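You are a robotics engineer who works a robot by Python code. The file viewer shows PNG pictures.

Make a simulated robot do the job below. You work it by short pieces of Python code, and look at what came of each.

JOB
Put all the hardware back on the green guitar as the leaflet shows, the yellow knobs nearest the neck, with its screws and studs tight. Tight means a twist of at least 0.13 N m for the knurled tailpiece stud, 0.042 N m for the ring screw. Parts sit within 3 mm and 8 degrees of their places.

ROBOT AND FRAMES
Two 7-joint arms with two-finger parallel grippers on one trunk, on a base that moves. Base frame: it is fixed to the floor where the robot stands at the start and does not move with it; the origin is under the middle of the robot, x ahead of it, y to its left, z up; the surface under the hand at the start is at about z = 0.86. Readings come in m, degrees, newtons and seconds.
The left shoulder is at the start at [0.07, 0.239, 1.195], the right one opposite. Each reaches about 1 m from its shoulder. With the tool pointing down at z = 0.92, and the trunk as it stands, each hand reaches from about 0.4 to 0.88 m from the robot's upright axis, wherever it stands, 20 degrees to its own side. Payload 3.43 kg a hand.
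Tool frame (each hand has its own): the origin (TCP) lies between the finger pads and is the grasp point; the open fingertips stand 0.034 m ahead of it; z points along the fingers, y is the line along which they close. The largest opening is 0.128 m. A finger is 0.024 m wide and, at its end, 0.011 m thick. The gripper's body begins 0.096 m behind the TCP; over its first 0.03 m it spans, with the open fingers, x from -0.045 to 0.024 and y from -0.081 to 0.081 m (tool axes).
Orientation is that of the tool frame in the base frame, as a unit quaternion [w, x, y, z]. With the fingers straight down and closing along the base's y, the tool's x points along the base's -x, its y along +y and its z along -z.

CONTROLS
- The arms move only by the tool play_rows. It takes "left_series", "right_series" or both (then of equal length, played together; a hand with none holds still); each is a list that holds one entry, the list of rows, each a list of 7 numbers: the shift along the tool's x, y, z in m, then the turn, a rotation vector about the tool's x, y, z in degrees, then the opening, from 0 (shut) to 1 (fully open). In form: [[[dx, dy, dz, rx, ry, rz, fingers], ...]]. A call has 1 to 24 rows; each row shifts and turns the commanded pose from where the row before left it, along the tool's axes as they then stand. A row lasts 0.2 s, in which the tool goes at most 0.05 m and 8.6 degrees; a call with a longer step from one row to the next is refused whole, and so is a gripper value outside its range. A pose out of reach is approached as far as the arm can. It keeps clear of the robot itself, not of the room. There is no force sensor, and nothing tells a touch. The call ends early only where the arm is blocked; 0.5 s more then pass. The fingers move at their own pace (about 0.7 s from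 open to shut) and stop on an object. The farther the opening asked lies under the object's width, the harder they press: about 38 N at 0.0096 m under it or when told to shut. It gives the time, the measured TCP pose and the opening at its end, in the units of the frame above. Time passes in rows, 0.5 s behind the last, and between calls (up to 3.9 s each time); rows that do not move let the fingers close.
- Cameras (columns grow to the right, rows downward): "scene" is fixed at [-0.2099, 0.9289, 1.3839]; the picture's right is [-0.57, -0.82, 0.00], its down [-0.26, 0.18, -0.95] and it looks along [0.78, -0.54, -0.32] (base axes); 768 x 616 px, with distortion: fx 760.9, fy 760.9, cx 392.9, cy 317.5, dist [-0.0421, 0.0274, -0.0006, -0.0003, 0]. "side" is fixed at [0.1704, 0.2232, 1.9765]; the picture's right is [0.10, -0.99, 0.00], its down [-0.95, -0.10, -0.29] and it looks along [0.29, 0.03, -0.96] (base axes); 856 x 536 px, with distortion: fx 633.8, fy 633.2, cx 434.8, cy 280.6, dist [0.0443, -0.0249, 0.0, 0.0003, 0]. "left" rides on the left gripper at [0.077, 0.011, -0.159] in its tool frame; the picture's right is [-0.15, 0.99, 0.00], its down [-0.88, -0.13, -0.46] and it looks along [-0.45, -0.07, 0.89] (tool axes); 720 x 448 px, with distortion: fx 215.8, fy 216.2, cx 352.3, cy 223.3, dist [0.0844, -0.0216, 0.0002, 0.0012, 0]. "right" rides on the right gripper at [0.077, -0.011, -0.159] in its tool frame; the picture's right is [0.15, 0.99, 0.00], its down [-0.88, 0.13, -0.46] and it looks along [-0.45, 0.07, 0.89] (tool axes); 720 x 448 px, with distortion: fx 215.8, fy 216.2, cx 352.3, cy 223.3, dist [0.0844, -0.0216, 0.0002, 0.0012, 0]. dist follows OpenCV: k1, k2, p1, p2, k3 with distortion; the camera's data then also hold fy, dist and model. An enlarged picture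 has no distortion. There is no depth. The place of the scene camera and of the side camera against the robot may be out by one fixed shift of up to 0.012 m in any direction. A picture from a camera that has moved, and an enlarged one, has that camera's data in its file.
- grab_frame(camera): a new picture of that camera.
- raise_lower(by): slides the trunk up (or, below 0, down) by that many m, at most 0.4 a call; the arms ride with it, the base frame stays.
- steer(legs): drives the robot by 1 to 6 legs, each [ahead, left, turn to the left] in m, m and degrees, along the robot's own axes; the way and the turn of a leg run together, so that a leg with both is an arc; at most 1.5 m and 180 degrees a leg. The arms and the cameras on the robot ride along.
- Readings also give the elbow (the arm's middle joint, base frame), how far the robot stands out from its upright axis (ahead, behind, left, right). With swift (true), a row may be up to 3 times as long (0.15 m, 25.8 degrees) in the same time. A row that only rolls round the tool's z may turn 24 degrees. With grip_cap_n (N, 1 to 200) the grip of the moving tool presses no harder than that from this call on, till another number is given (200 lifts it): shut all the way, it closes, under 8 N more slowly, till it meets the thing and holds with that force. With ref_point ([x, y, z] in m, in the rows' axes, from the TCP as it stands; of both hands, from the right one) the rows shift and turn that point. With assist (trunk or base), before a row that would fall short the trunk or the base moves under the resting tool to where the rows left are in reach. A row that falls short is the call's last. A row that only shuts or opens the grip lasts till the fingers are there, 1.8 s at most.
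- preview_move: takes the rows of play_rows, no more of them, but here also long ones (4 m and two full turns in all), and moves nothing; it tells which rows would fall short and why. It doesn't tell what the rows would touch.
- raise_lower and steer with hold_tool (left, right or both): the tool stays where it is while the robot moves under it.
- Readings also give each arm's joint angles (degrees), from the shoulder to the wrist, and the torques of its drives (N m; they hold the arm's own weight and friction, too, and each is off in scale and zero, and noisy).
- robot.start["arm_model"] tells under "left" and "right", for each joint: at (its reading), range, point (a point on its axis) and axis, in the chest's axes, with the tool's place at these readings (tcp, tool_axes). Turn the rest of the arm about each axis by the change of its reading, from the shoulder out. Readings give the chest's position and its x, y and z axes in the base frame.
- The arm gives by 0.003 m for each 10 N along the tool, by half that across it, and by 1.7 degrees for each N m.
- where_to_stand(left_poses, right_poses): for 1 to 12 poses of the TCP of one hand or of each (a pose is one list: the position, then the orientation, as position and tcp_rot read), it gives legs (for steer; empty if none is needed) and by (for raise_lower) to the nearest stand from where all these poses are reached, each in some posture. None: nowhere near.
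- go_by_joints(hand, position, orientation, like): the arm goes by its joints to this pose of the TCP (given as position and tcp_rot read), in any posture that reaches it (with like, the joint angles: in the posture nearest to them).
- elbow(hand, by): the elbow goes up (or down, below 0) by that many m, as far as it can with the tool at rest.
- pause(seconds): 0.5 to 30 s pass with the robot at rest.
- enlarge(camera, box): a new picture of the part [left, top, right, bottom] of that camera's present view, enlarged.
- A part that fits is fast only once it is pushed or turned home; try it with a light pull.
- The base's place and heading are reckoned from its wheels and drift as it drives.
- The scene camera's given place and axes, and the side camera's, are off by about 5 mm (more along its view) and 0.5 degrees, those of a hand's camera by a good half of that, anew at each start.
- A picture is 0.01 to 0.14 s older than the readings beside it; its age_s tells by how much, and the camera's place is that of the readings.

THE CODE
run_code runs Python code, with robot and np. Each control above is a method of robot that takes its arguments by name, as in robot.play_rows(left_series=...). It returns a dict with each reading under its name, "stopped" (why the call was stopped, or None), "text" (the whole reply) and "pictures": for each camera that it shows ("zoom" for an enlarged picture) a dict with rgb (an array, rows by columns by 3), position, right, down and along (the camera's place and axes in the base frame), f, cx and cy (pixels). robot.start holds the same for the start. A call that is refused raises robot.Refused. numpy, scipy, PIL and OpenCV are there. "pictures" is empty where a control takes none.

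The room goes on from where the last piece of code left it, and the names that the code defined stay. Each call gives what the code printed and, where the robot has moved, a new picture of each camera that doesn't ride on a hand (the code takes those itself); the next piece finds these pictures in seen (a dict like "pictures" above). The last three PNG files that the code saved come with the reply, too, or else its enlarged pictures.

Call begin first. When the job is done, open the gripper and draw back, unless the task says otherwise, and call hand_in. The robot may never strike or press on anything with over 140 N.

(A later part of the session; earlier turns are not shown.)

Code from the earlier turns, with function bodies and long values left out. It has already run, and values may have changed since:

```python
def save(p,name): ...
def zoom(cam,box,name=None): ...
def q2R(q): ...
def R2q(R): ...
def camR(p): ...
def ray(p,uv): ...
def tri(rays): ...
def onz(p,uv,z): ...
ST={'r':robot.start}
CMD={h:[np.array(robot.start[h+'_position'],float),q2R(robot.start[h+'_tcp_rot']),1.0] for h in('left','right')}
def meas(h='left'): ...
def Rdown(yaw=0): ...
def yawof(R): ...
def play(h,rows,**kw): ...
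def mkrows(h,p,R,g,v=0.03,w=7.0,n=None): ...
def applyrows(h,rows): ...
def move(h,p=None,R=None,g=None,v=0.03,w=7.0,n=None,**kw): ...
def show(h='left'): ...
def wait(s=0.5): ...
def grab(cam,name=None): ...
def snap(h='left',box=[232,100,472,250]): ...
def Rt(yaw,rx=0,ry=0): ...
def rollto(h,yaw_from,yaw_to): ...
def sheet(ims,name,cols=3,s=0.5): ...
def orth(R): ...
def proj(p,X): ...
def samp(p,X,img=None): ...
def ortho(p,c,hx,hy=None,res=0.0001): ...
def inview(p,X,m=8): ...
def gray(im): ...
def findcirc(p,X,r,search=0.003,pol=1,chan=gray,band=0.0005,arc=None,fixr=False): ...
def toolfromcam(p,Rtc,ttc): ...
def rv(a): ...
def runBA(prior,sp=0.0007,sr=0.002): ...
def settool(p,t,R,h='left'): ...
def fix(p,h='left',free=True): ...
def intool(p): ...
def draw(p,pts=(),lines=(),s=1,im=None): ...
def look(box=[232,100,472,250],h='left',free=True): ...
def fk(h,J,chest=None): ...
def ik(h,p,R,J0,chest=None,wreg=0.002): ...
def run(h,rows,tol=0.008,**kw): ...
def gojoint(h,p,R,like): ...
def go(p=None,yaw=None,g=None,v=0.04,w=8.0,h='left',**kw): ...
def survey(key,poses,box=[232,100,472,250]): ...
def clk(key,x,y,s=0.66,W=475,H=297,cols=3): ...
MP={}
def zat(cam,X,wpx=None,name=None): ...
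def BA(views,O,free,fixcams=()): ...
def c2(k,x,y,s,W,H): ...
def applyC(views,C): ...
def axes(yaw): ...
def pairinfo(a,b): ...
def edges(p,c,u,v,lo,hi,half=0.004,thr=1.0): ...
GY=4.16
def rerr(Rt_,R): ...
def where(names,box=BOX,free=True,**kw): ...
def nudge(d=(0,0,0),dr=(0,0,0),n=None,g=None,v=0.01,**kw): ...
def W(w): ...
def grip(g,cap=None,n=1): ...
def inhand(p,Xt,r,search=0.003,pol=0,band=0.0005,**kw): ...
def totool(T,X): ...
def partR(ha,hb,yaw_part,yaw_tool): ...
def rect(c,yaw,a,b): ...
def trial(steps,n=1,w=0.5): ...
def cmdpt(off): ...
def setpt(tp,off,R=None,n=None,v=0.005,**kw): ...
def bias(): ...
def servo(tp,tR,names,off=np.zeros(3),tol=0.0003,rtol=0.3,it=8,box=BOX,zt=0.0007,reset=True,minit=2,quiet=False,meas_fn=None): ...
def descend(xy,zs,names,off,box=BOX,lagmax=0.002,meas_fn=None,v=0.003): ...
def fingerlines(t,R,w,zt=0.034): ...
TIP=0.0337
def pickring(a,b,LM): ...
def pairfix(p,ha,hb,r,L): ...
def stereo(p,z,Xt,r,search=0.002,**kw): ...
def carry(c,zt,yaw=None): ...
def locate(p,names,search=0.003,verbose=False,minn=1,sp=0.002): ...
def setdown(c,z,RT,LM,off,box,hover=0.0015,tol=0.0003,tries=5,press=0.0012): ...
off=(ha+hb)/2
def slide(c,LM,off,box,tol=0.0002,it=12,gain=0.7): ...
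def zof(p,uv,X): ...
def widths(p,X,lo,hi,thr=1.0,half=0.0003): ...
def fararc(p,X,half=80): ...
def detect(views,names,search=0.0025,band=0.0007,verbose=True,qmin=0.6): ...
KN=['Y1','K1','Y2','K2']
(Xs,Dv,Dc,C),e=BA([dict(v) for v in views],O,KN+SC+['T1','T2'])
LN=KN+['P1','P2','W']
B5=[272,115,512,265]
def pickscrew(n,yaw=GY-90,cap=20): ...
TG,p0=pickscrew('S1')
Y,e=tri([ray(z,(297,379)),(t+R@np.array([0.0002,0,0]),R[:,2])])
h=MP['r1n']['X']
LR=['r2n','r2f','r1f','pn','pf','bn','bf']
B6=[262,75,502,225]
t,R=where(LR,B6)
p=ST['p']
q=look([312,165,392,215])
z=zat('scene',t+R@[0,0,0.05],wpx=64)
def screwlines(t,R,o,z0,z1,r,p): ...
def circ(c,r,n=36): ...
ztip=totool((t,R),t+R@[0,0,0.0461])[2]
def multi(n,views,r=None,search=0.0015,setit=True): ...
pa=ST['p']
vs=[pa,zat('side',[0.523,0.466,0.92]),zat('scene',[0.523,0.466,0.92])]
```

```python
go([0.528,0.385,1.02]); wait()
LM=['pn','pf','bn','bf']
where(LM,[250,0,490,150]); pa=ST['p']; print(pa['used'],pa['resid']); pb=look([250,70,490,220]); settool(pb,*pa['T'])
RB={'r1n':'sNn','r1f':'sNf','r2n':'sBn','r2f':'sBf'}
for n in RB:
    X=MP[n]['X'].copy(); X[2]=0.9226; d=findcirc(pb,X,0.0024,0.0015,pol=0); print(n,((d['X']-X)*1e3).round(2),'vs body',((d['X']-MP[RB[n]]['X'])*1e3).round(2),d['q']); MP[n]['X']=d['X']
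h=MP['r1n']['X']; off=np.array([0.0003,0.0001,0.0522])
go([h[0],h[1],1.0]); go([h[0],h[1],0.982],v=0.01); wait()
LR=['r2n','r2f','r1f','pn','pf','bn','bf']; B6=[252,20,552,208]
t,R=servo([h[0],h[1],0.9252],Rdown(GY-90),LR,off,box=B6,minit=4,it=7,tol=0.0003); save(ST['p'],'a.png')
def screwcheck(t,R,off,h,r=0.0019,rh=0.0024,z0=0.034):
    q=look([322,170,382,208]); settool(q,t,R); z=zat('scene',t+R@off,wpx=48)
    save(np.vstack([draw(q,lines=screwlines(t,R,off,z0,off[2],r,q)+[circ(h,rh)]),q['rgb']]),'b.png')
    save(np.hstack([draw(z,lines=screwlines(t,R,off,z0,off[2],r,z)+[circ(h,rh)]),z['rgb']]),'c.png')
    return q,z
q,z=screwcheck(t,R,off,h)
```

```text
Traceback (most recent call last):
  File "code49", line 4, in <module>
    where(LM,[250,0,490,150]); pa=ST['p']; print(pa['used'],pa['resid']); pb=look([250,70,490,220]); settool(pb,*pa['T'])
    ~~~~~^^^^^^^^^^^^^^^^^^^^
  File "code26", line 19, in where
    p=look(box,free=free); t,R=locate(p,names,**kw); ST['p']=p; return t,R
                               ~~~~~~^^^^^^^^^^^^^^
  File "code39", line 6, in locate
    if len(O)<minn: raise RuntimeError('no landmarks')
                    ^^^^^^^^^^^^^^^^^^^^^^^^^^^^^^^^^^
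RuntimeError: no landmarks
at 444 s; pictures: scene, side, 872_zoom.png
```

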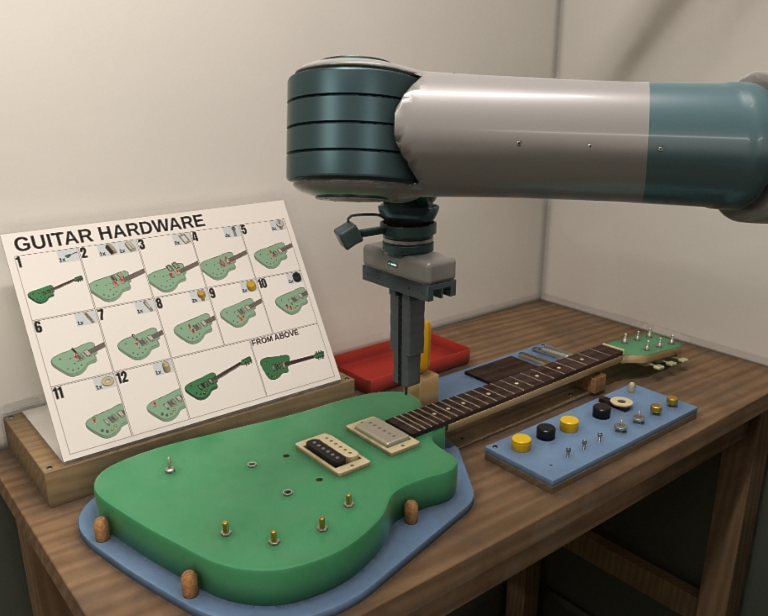

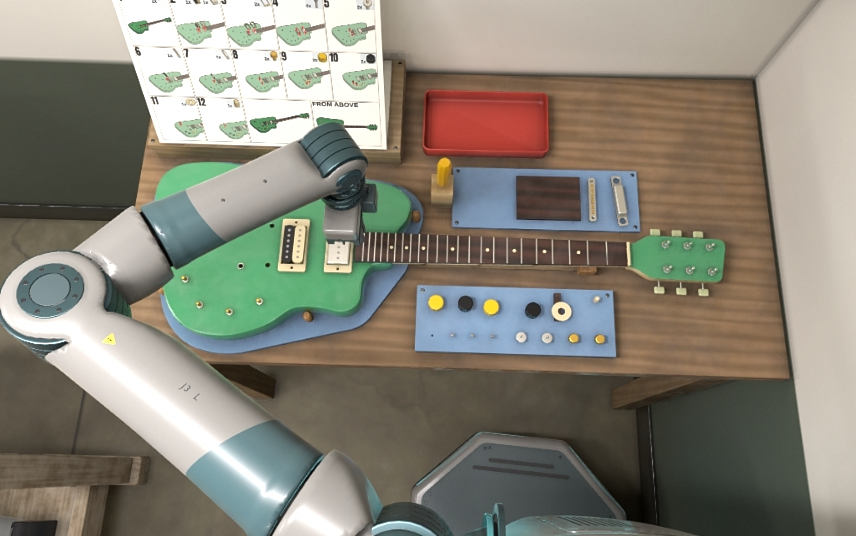

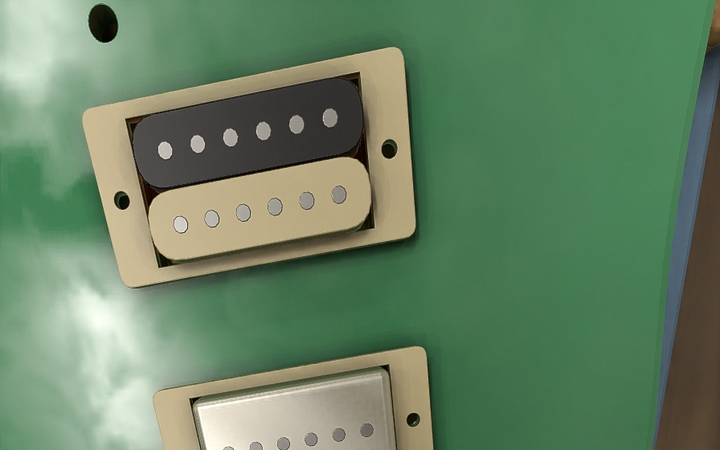

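```python
go([0.525,0.445,1.02]); wait()
where(LM,[232,0,472,150]); pa=ST['p']; print(pa['used'],pa['resid']); pb=look([232,90,472,240]); settool(pb,*pa['T'])
RB={'r1n':'sNn','r1f':'sNf','r2n':'sBn','r2f':'sBf'}
for n in RB:
    X=MP[n]['X'].copy(); X[2]=0.9226; d=findcirc(pb,X,0.0024,0.0015,pol=0); print(n,((d['X']-X)*1e3).round(2),'vs body',((d['X']-MP[RB[n]]['X'])*1e3).round(2),d['q'])
    if d['q']>0.8: MP[n]['X']=d['X']
h=MP['r1n']['X']; off=np.array([0.0003,0.0001,0.0522])
go([h[0],h[1],1.0]); go([h[0],h[1],0.982],v=0.01); wait()
LR=['r2n','r2f','r1f','pn','pf','bn','bf']; B6=[252,20,552,208]
t,R=servo([h[0],h[1],0.9252],Rdown(GY-90),LR,off,box=B6,minit=4,it=7,tol=0.0003); save(ST['p'],'a.png')
def screwcheck(t,R,off,h,r=0.0019,rh=0.0024,z0=0.034):
    q=look([322,170,382,208]); settool(q,t,R); z=zat('scene',t+R@off,wpx=48)
    save(np.vstack([draw(q,lines=screwlines(t,R,off,z0,off[2],r,q)+[circ(h,rh)]),q['rgb']]),'b.png')
    save(np.hstack([draw(z,lines=screwlines(t,R,off,z0,off[2],r,z)+[circ(h,rh)]),z['rgb']]),'c.png')
    return q,z
q,z=screwcheck(t,R,off,h)
```

```text
['pn', 'pf', 'bn'] 0.08559104242647209
r1n [0.06 0.04 0.  ] vs body [0.19 0.07 6.05] 1.0
r1f [ 0.09 -0.01  0.  ] vs body [0.19 0.03 6.04] 1.0
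r2n [-0.03 -0.03  0.  ] vs body [-0.15  0.25  6.04] 1.0
r2f [ 0.01 -0.08  0.  ] vs body [-0.13  0.11  6.03] 1.0
  servo 0 e [-0.25 -1.08 -5.27] rot [-0.04 -0.17  0.27] b [0.07 0.77 0.67] 4 0.17
  servo 1 e [-0.17  0.48 -0.46] rot [ 0.37  0.29 -0.15] b [0.24 0.28 1.13] 4 0.03
  servo 2 e [ 0.46  0.24 -0.07] rot [-0.19 -0.03 -0.18] b [-0.3   0.29  0.97] 4 0.21
  servo 3 e [ 0.35 -0.08 -0.43] rot [-0.26  0.08 -0.11] b [-0.35  0.52  1.35] 4 0.18
  servo 4 e [ 0.35 -0.26  0.25] rot [-0.34  0.14 -0.15] b [-0.43  0.73  0.78] 4 0.05
  servo 5 e [ 0.08 -0.5   0.23] rot [-0.34  0.13 -0.16] b [-0.23  1.02  0.75] 4 0.05
  servo 6 e [ 0.8  -1.14 -0.06] rot [-0.19  0.07  0.27] b [-0.96  1.74  1.  ] 4 0.18
at 458 s; pictures: scene, side, a.png, b.png, c.png
```

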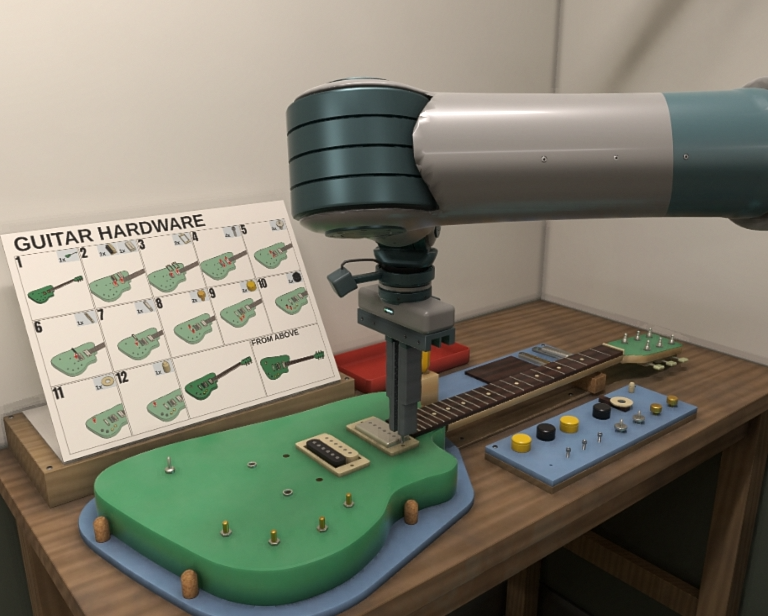

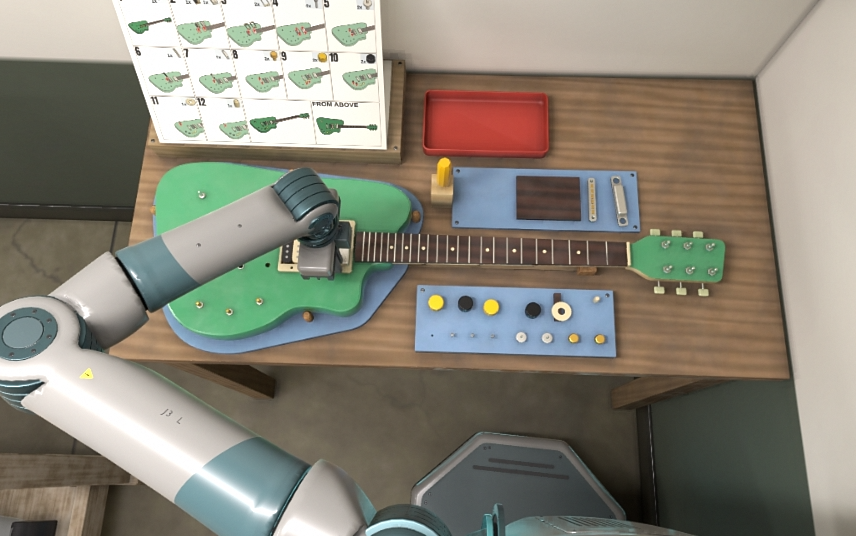

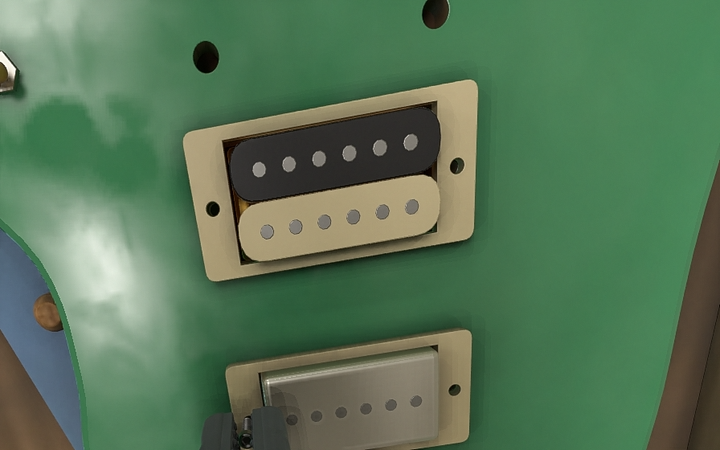

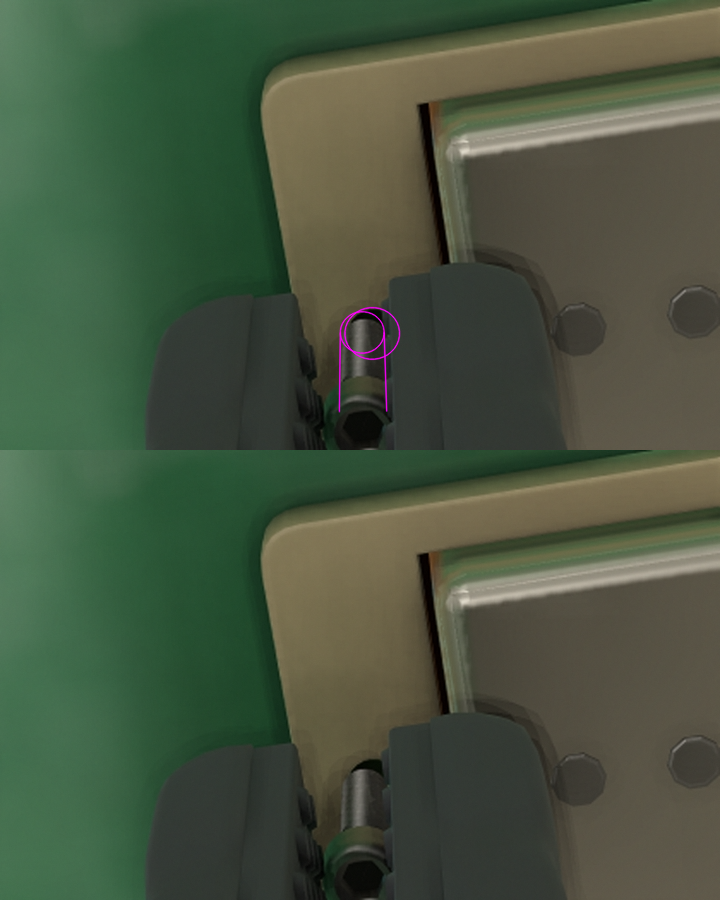

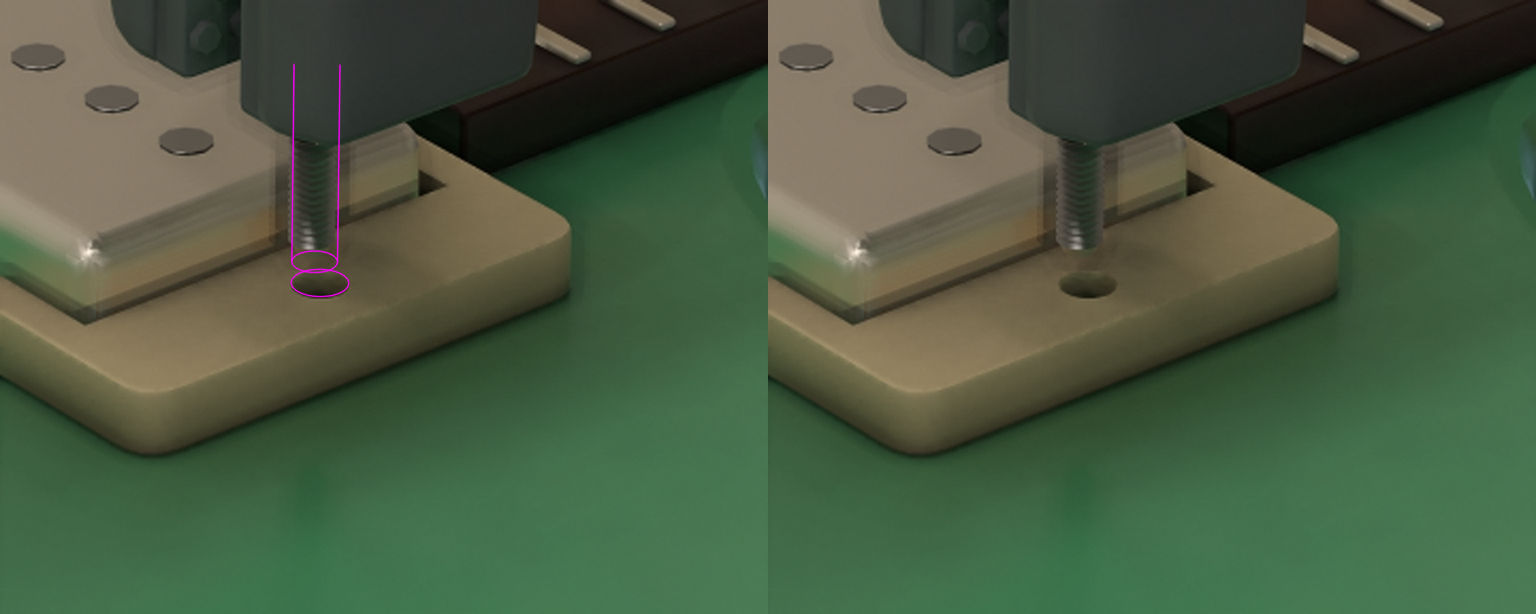

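```python
off=np.array([0.0005,0.0001,0.0505]); h=(MP['r1n']['X']+MP['sNn']['X'])/2
t,R=servo([h[0],h[1],0.9242],Rdown(GY-90),LR,off,box=B6,minit=1,it=6,tol=0.0003,reset=False,rtol=0.4)
t,R,ok=descend(h,[0.9215,0.919,0.917,0.9155,0.914,0.913],LR,off,B6,lagmax=0.0012)
q,z=screwcheck(t,R,off,MP['r1n']['X'])
```

```text
servo 0 e [ 0.71 -1.37 -2.76] rot [-0.19  0.07  0.27] b [-0.96  1.74  1.  ] 4 0.19
  servo 1 e [0.65 0.86 0.57] rot [ 0.26 -0.2   0.34] b [-1.18  0.14  0.41] 4 0.07
  servo 2 e [0.54 0.75 0.35] rot [ 0.26 -0.2   0.33] b [-1.22  0.23  0.53] 4 0.06
  servo 3 e [ 0.08  1.21 -0.13] rot [-0.09 -0.03 -0.18] b [-0.91 -0.28  0.88] 4 0.05
  servo 4 e [-0.05  0.34 -0.68] rot [-0.06 -0.08 -0.19] b [-0.86  0.42  1.44] 4 0.12
  servo 5 e [-0.1  -0.55 -1.04] rot [-0.02 -0.04 -0.17] b [-0.92  1.21  1.91] 4 0.1
  z cmd 0.9215 act 0.9221 dev [-0.38  0.54  0.63] tilt [ 0.14  0.13 -0.08] w 0.0058 4
  z cmd 0.9190 act 0.9196 dev [-0.49 -0.12  0.64] tilt [ 0.26  0.05 -0.08] w 0.0058 4
  z cmd 0.9170 act 0.9174 dev [-0.72 -0.02  0.44] tilt [ 0.33  0.03 -0.04] w 0.0058 4
  z cmd 0.9155 act 0.9163 dev [-0.36  0.19  0.83] tilt [ 0.19  0.11 -0.12] w 0.0058 4
  z cmd 0.9140 act 0.9151 dev [0.09 0.35 1.09] tilt [ 0.16  0.18 -0.13] w 0.0058 4
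  z cmd 0.9130 act 0.9136 dev [-0.02 -0.34  0.63] tilt [ 0.25  0.13 -0.12] w 0.0058 4
at 474 s; pictures: scene, side, b.png, c.png
```

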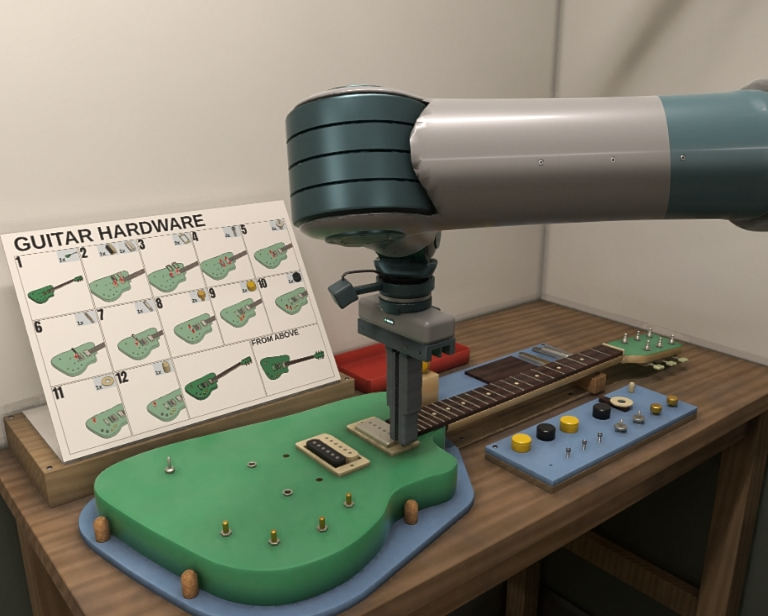

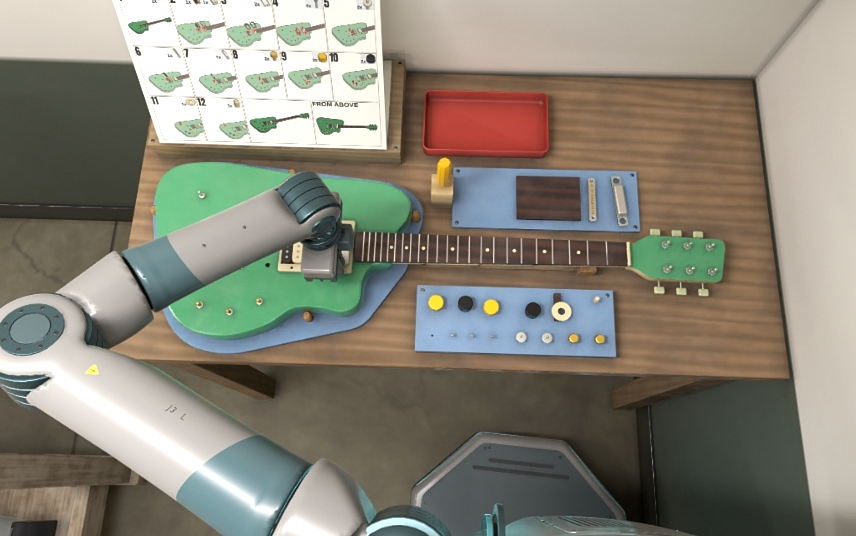

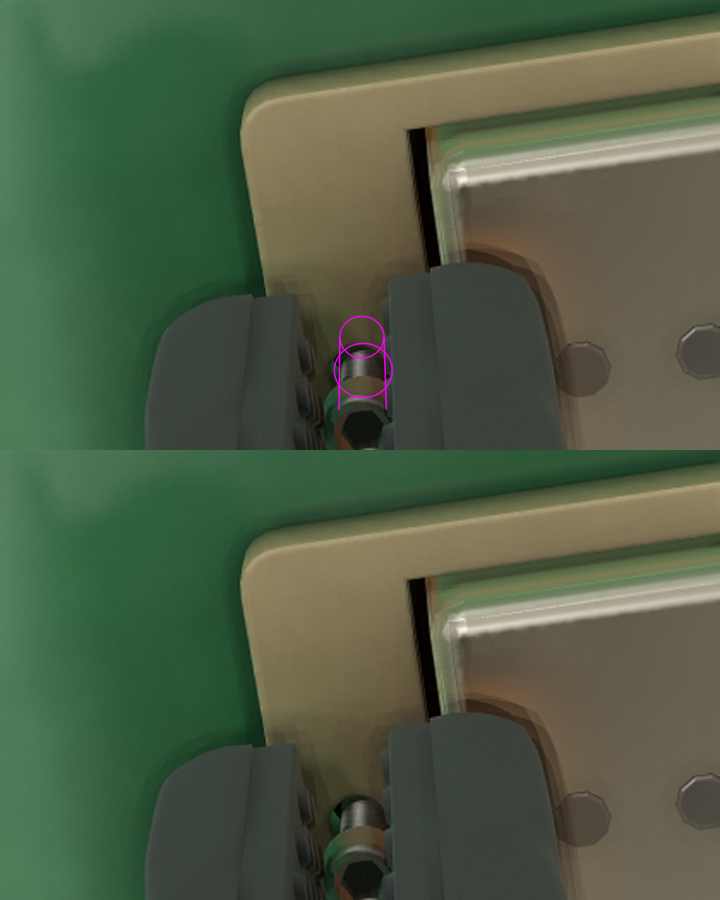

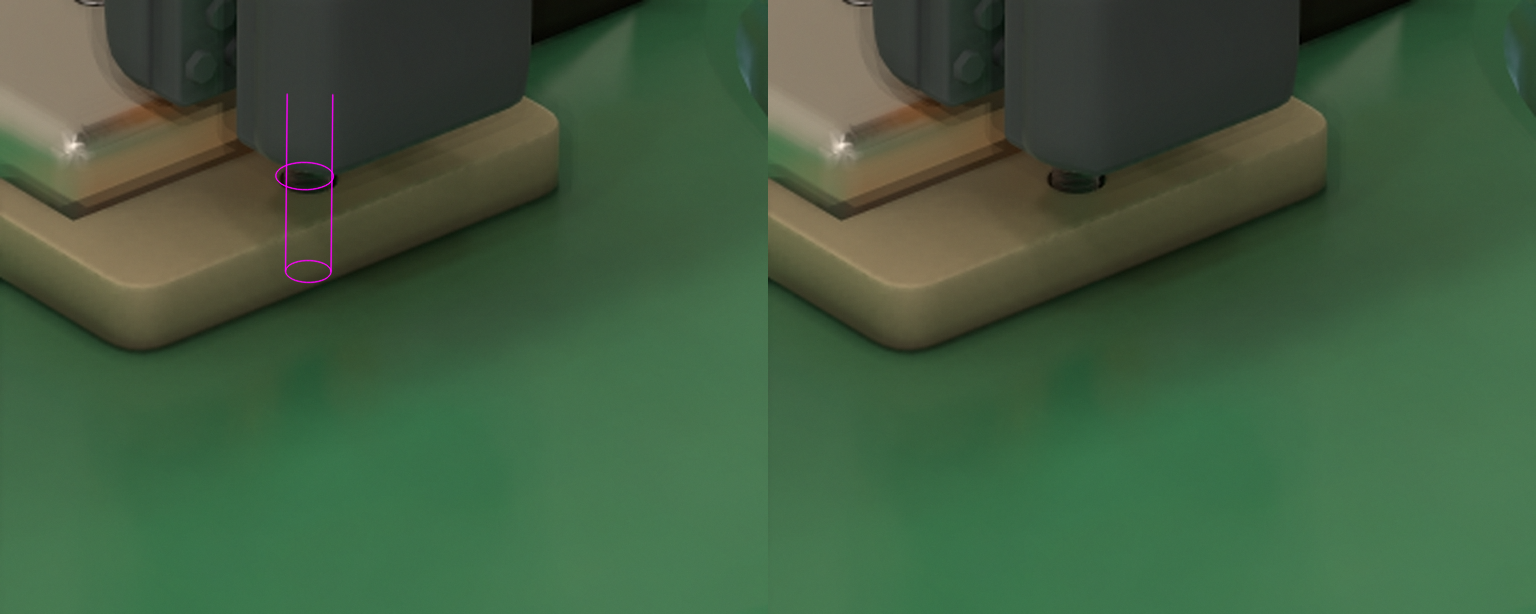

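```python
grip(W(0.013)); nudge([0,0,0.025],v=0.008); wait()
t,R=where(['r2n','r2f','pn','pf'],B6); q=look([312,145,412,208]); settool(q,t,R); save(q,'a.png')
z=zat('scene',MP['r1n']['X']+[0,0,0.005],wpx=48,name='b.png')
for n in('r1f',):
    d=findcirc(ST['p'],MP[n]['X'],0.0024,0.0015,pol=0); print(n,((d['X']-MP[RB[n]]['X'])*1e3).round(2),d['q'])
```

```text
r1f [-0.29 -0.02  6.04] 1.0
at 477 s; pictures: scene, side, a.png, b.png
```

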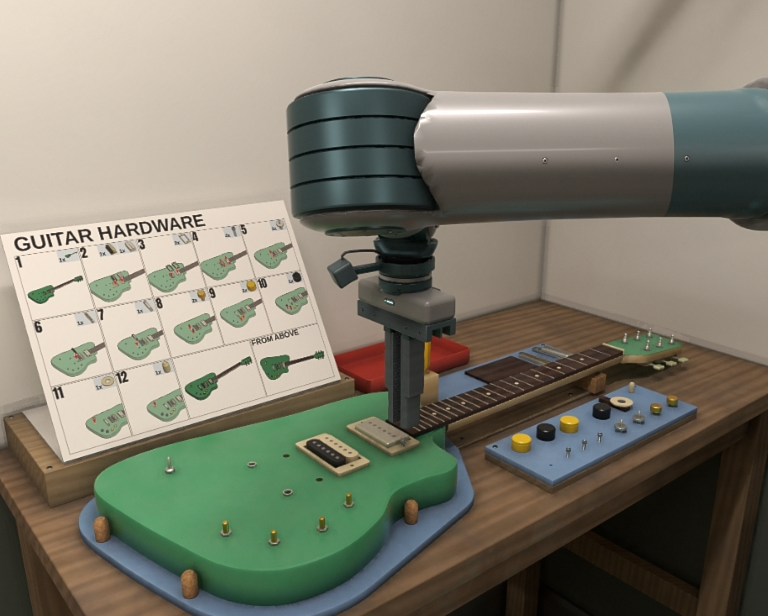

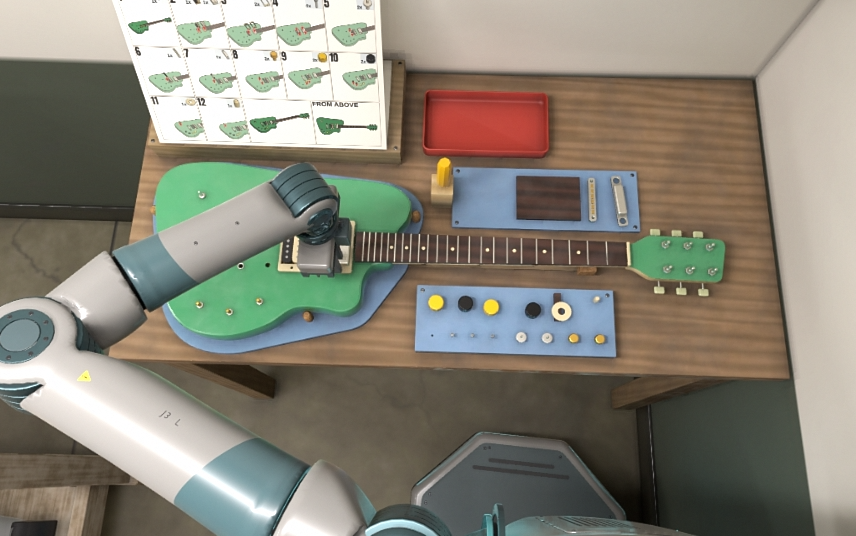

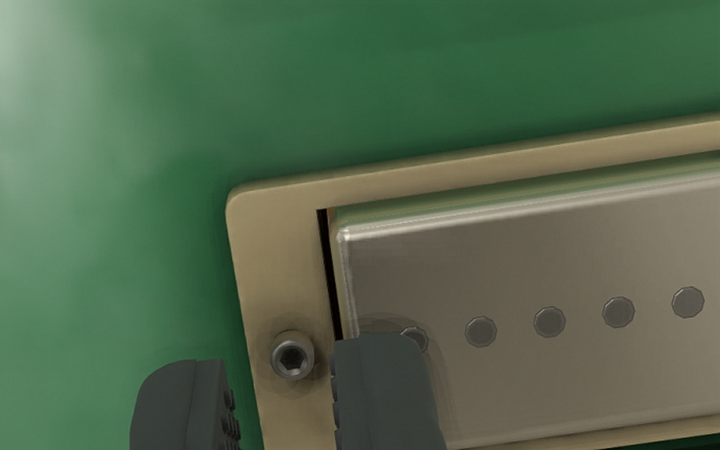

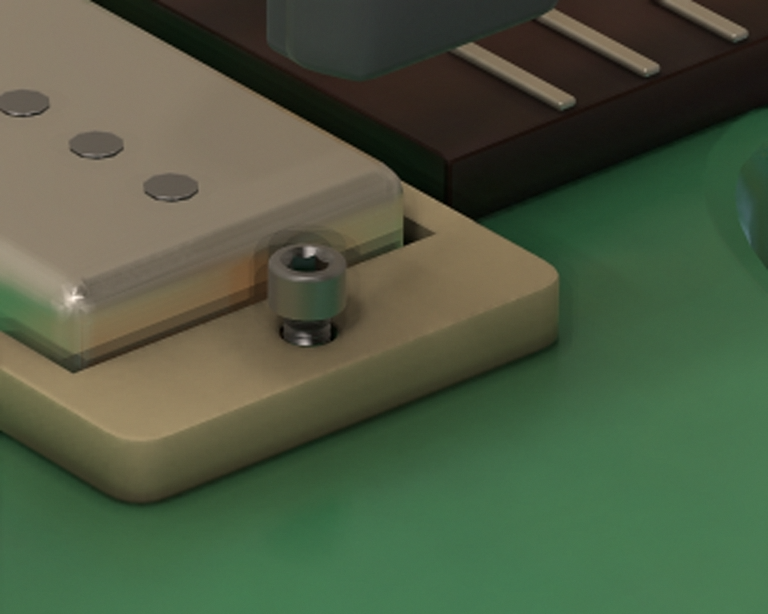

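```python
MP['r1f']['X']=d['X']
print('head top z',zof(z,(307,258),MP['sNn']['X']))
MP['h1']=dict(X=np.array([*MP['S1']['X'][:2],0.8806]),r=0.0022)
vs=[zat('side',MP['S2']['X']),zat('scene',MP['S2']['X'])]
for v in vs: d=findcirc(v,MP['h1']['X'],0.0022,0.001,pol=0); print(d['X'],d['r'],d['q'])
multi('h1',vs)
LN=KN+['P1','P2','W','h1']
def screw_to_hover(sn,rn,LR,box):
    c=MP[sn]['X']; p=CMD['left'][0]
    go([p[0],p[1],1.0],v=0.02); go([c[0],c[1],1.0],GY-90,g=W(0.018))
    TG,p0=pickscrew(sn); hd=totool(TG,[c[0],c[1],0.8932]); print(ST['p']['used'])
    nudge([0,0,0.012],v=0.003); nudge([0,0,0.02],v=0.005)
    MP['h'+sn[1]]=dict(X=np.array([c[0],c[1],0.8806]),r=MP['h1']['r'])
    h=MP[rn]['X']; off=np.array([hd[0]+0.0002,0.0001,hd[2]+0.0204])
    go([c[0],c[1],1.0],v=0.02); go([h[0],h[1],1.0]); go([h[0],h[1],0.986],v=0.01); wait()
    t,R=servo([h[0],h[1],0.932],Rdown(GY-90),LR,off,box=box,minit=4,it=4,tol=0.0003); save(ST['p'],'a.png')
    screwcheck(t,R,off,h)
    return off
LR=['r2n','r2f','pn','pf','bn','bf']; B7=[152,20,452,208]
off=screw_to_hover('S2','r1f',LR,B7); print(off)
```

```text
head top z 0.9292006948234263
[0.3917 0.2478 0.8806] 0.0020544826058760493 1.0
[0.3914 0.2481 0.8806] 0.002054694846207148 1.0
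h1 [0.3917 0.2478 0.8804] moved [-0.04  0.1  -0.23] res [0.02 0.02]
  servo 3 e [-0.04  0.97 -0.75] rot [ 0.02 -0.12 -0.25] b [-1.8   0.09  2.61] 2 0.33
  servo 1 e [-0.01  0.31 -0.3 ] rot [-0.07 -0.11 -0.3 ] b [-1.82  0.51  2.34] 2 0.2
w 0.0057 head in tool [ 0.2554  0.2998 28.7591]
['Y1', 'K1', 'h1']
  servo 0 e [-0.35 -0.91 -6.56] rot [-0.05  0.26 -0.17] b [0.   0.33 1.72] 4 0.04
  servo 1 e [0.38 0.43 0.81] rot [-0.09  0.18  0.28] b [-0.38 -0.09  0.91] 4 0.23
  servo 2 e [0.1  0.91 0.11] rot [ 0.08  0.08 -0.11] b [-0.29 -0.79  1.2 ] 4 0.13
  servo 3 e [1.34 0.08 0.01] rot [ 0.07  0.08 -0.17] b [-1.56 -0.26  1.27] 4 0.08
[0.0005 0.0001 0.0492]
at 501 s; pictures: scene, side, a.png, b.png, c.png
```

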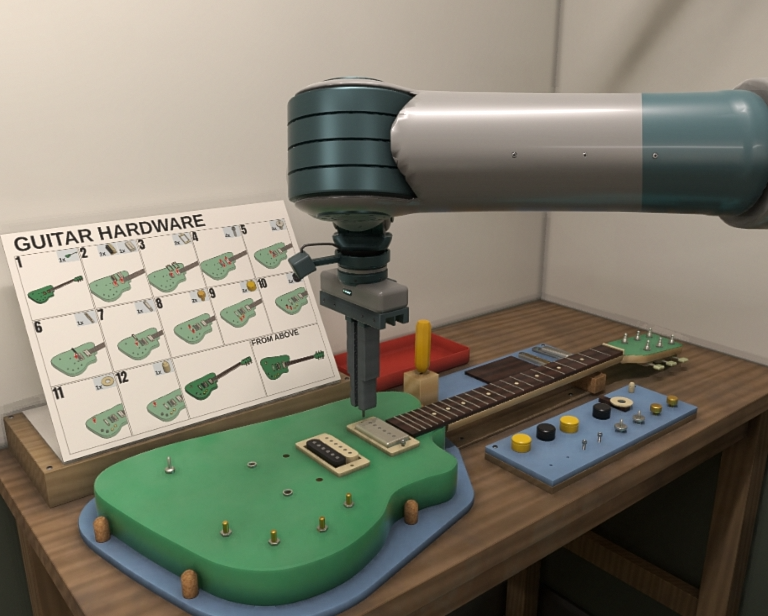

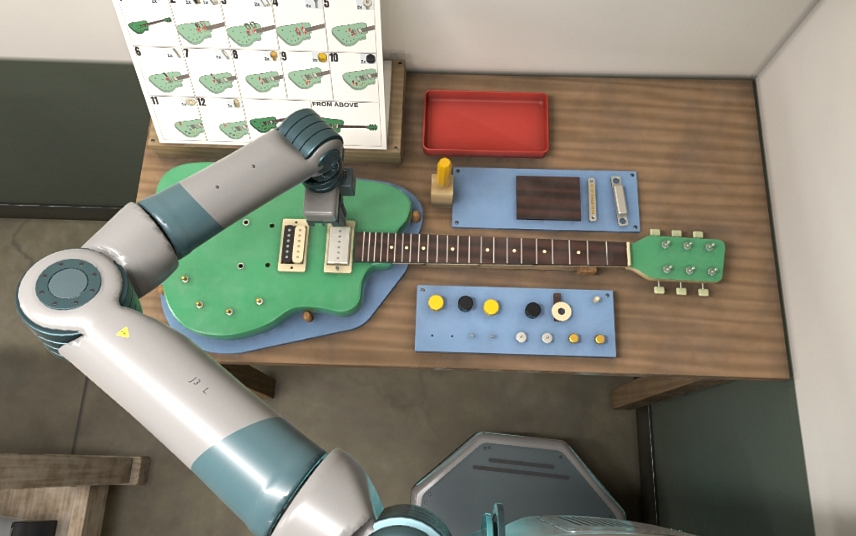

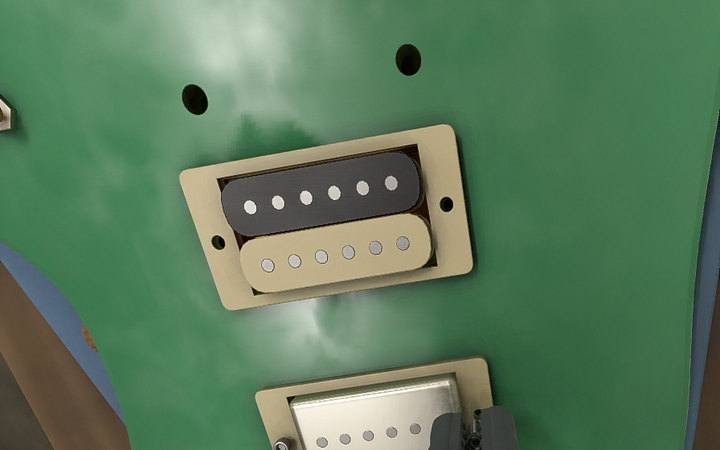

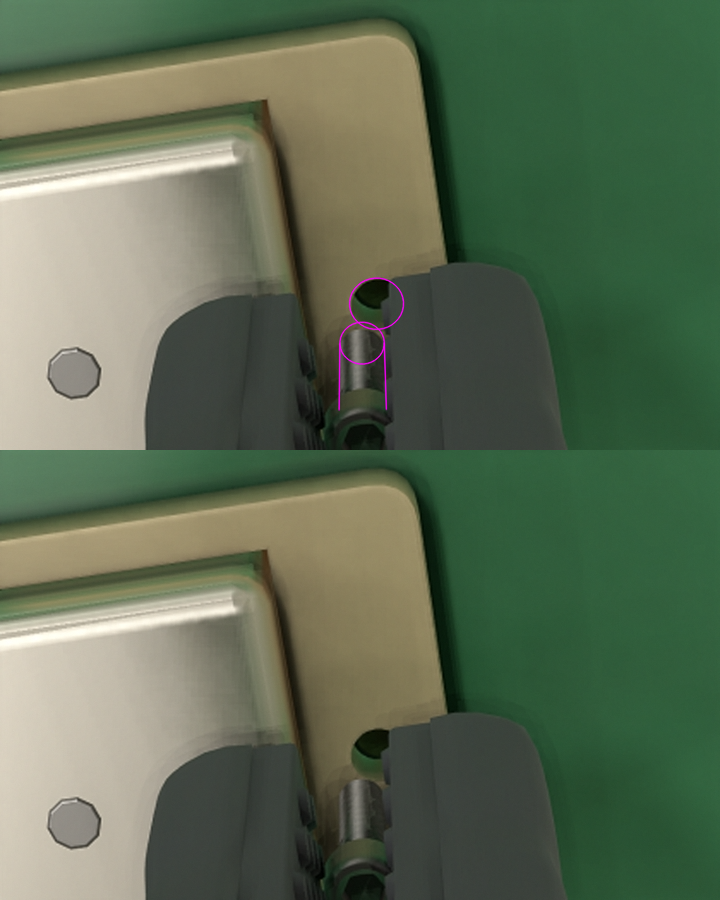

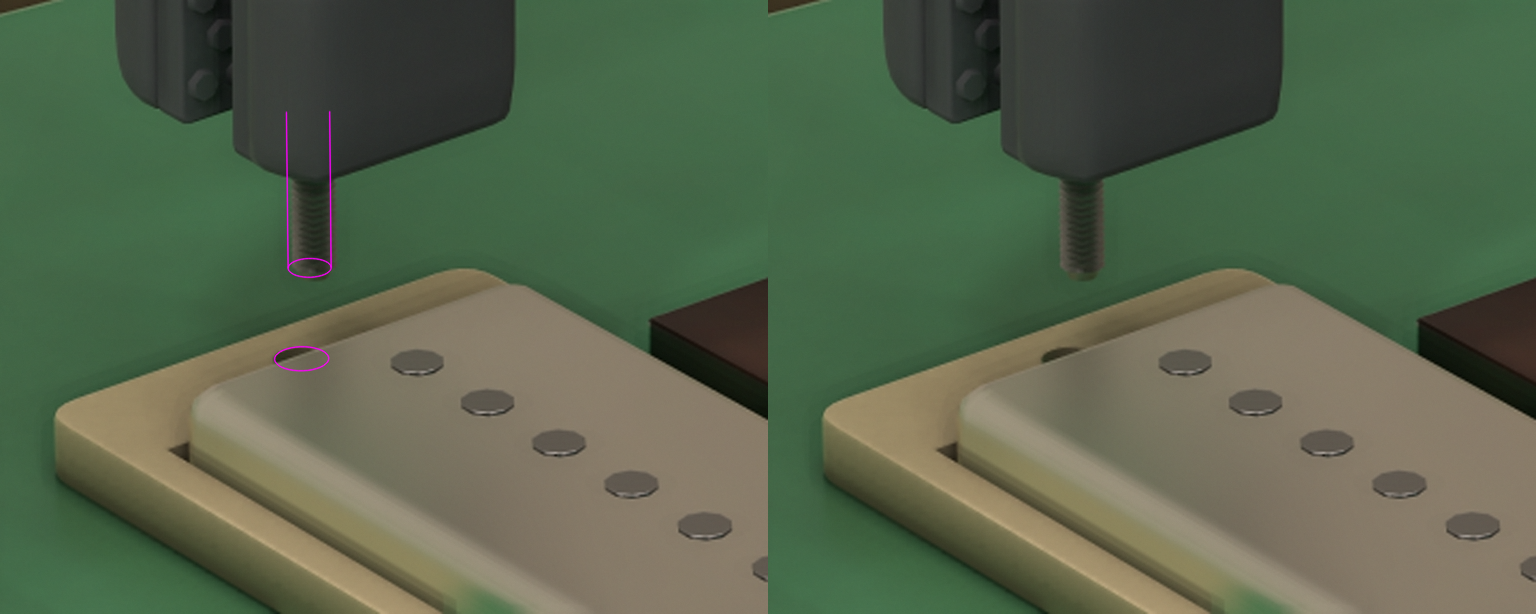

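```python
def insert_screw(rn,off,LR,box):
    h=(MP[rn]['X']+MP[RB[rn]]['X'])/2
    t,R=servo([h[0],h[1],0.9245],Rdown(GY-90),LR,off,box=box,minit=2,it=4,tol=0.0004,reset=False,rtol=0.4)
    zend=0.9288+0.0012-(off[2]-TIP)
    t,R,ok=descend(h,[0.9215,0.919,0.917,0.9155,zend],LR,off,box,lagmax=0.0014)
    screwcheck(t,R,off,MP[rn]['X'])
    if ok:
        grip(W(0.013)); nudge([0,0,0.025],v=0.008); wait()
        zat('scene',MP[rn]['X']+[0,0,0.005],wpx=48,name='a.png')
    return ok
off=np.array([0.0,0.0,0.0498])
ok=insert_screw('r1f',off,LR,B7)
```

```text
servo 0 e [ 1.55  0.55 -6.85] rot [ 0.07  0.08 -0.18] b [-1.56 -0.26  1.27] 4 0.09
  servo 1 e [0.1  0.78 0.39] rot [ 0.02  0.16 -0.11] b [-0.86 -0.99  0.89] 4 0.1
  servo 2 e [-1.09  0.36 -1.02] rot [ 0.04  0.25 -0.19] b [ 0.32 -0.7   2.23] 4 0.15
  servo 3 e [ 0.32 -0.21  0.19] rot [-0.03  0.12 -0.13] b [-1.04 -0.31  1.11] 4 0.08
  z cmd 0.9215 act 0.9211 dev [ 0.26 -0.13 -0.38] tilt [ 0.01  0.01 -0.28] w 0.0057 4
  z cmd 0.9190 act 0.9193 dev [-0.08  0.64  0.28] tilt [ 0.14  0.08 -0.29] w 0.0057 4
  z cmd 0.9170 act 0.9171 dev [0.24 0.02 0.13] tilt [ 0.03  0.11 -0.38] w 0.0057 4
  z cmd 0.9155 act 0.9159 dev [0.86 0.17 0.41] tilt [-0.    0.02 -0.32] w 0.0057 4
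  z cmd 0.9139 act 0.9145 dev [0.4  0.52 0.55] tilt [-0.06  0.12 -0.36] w 0.0057 4
at 514 s; pictures: scene, side, b.png, c.png, a.png
```

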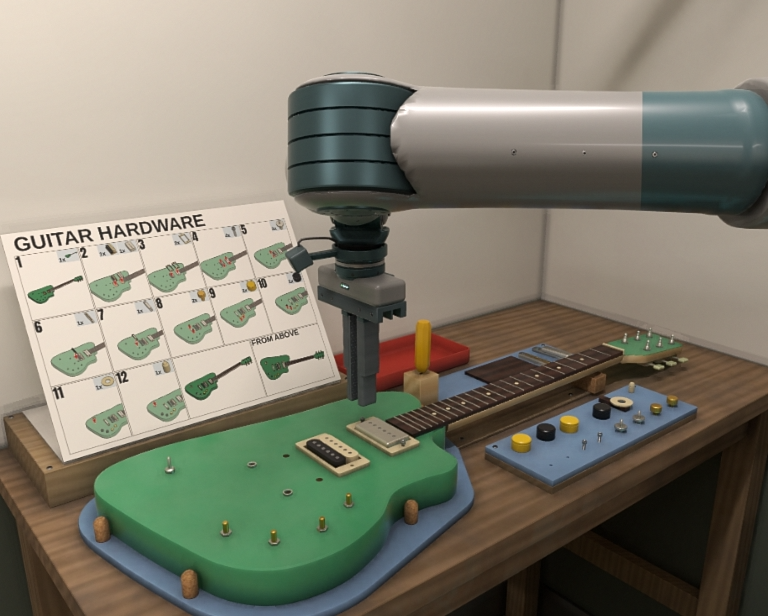

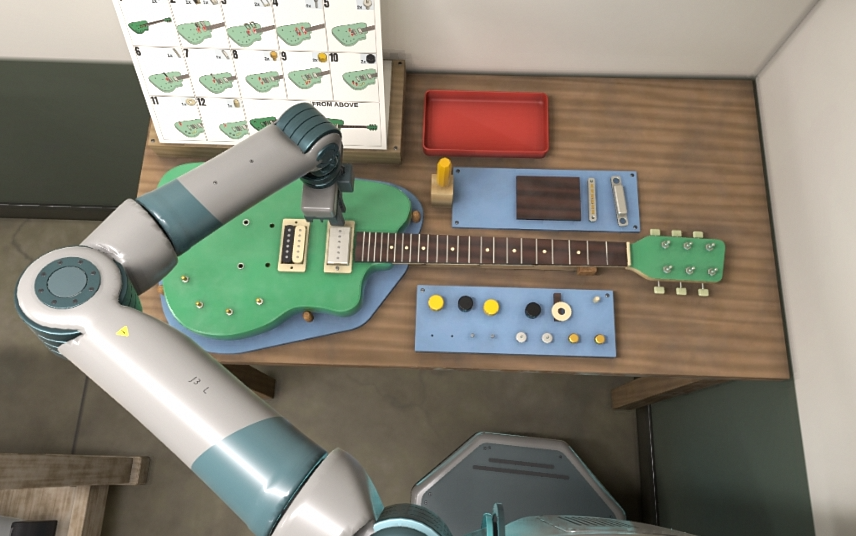

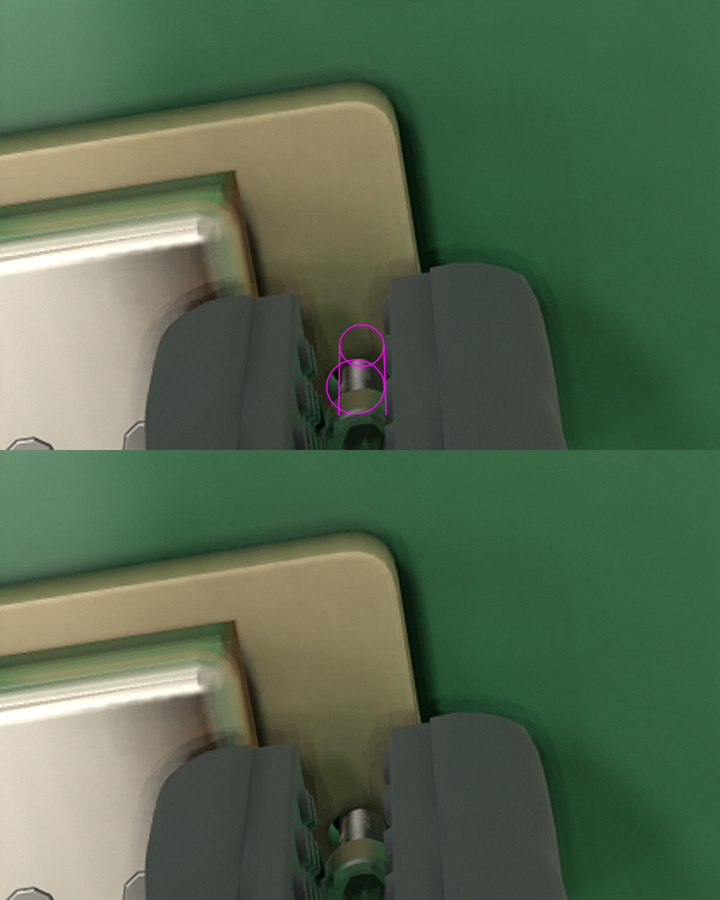

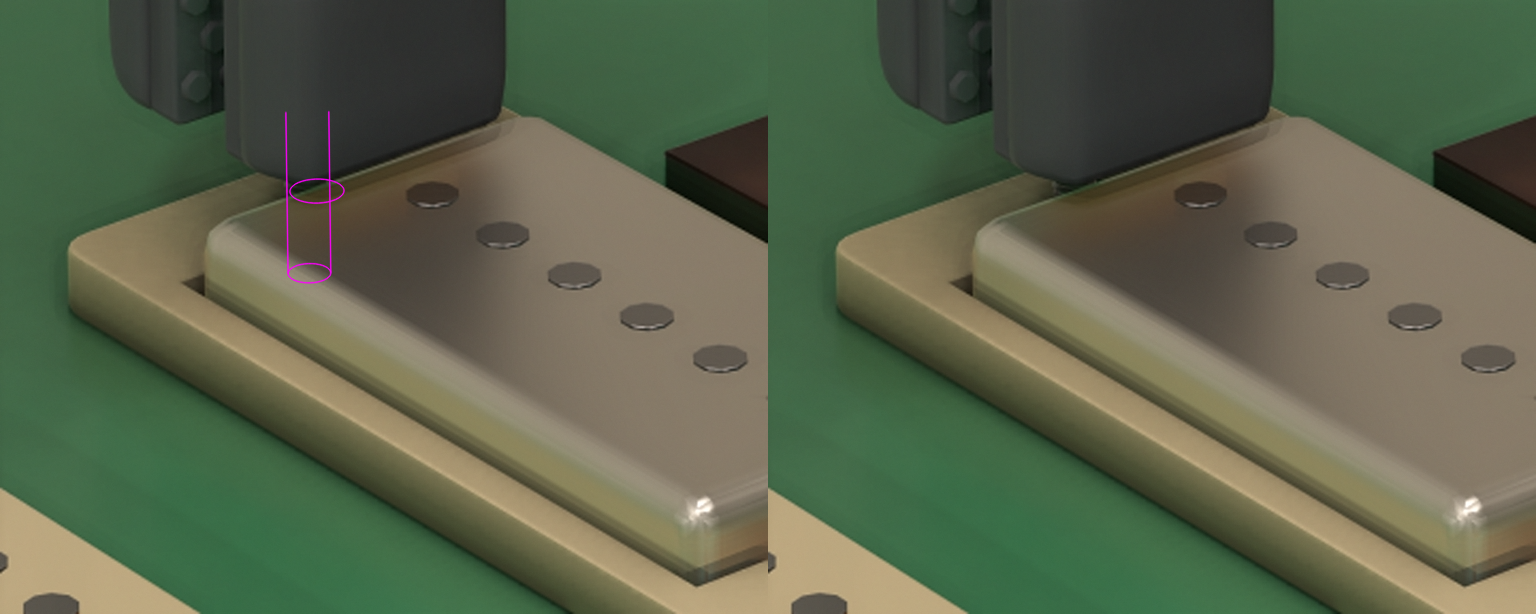

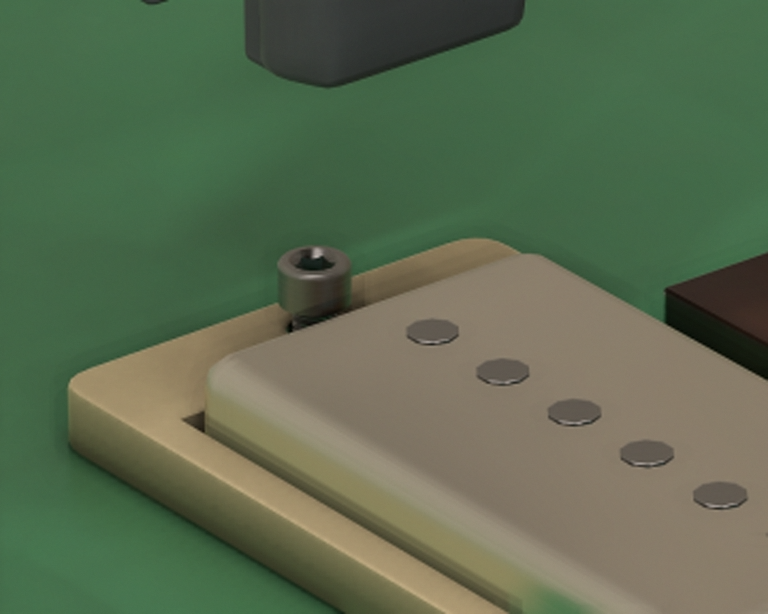

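```python
LN=KN+['P1','P2','W','h1','h2']; MP['h1']['r']=MP['h2']['r']=0.00205; MP['h2']['X'][2]=0.8804
LR=['pn','pf','bn','bf']; B8=[272,60,522,216]
off=screw_to_hover('S3','r2n',LR,B8); print(off)
```

```text
servo 3 e [-0.29 -0.6   0.29] rot [ 0.03 -0.17  0.19] b [-0.68  0.82  1.65] 4 0.99
  servo 7 e [ 0.75 -0.05 -0.26] rot [ 0.02  0.44 -0.34] b [-1.66  0.35  2.16] 3 0.24
w 0.0057 head in tool [-0.1047  0.7435 29.5557]
['Y2', 'h1', 'h2']
  servo 0 e [-1.76 -0.08 -6.32] rot [ 0.15  0.18 -0.34] b [ 1.41 -0.07  2.28] 4 0.08
  servo 1 e [ 0.74 -0.19  0.4 ] rot [-0.17  0.42  0.18] b [0.67 0.12 1.87] 4 0.08
  servo 2 e [0.05 0.37 0.59] rot [ 0.09 -0.22  0.17] b [ 0.99 -0.35  1.48] 4 0.06
  servo 3 e [0.55 0.21 1.34] rot [ 0.15 -0.19  0.21] b [ 0.47 -0.31  0.54] 4 0.12
[0.0001 0.0001 0.05  ]
at 548 s; pictures: scene, side, a.png, b.png, c.png
```

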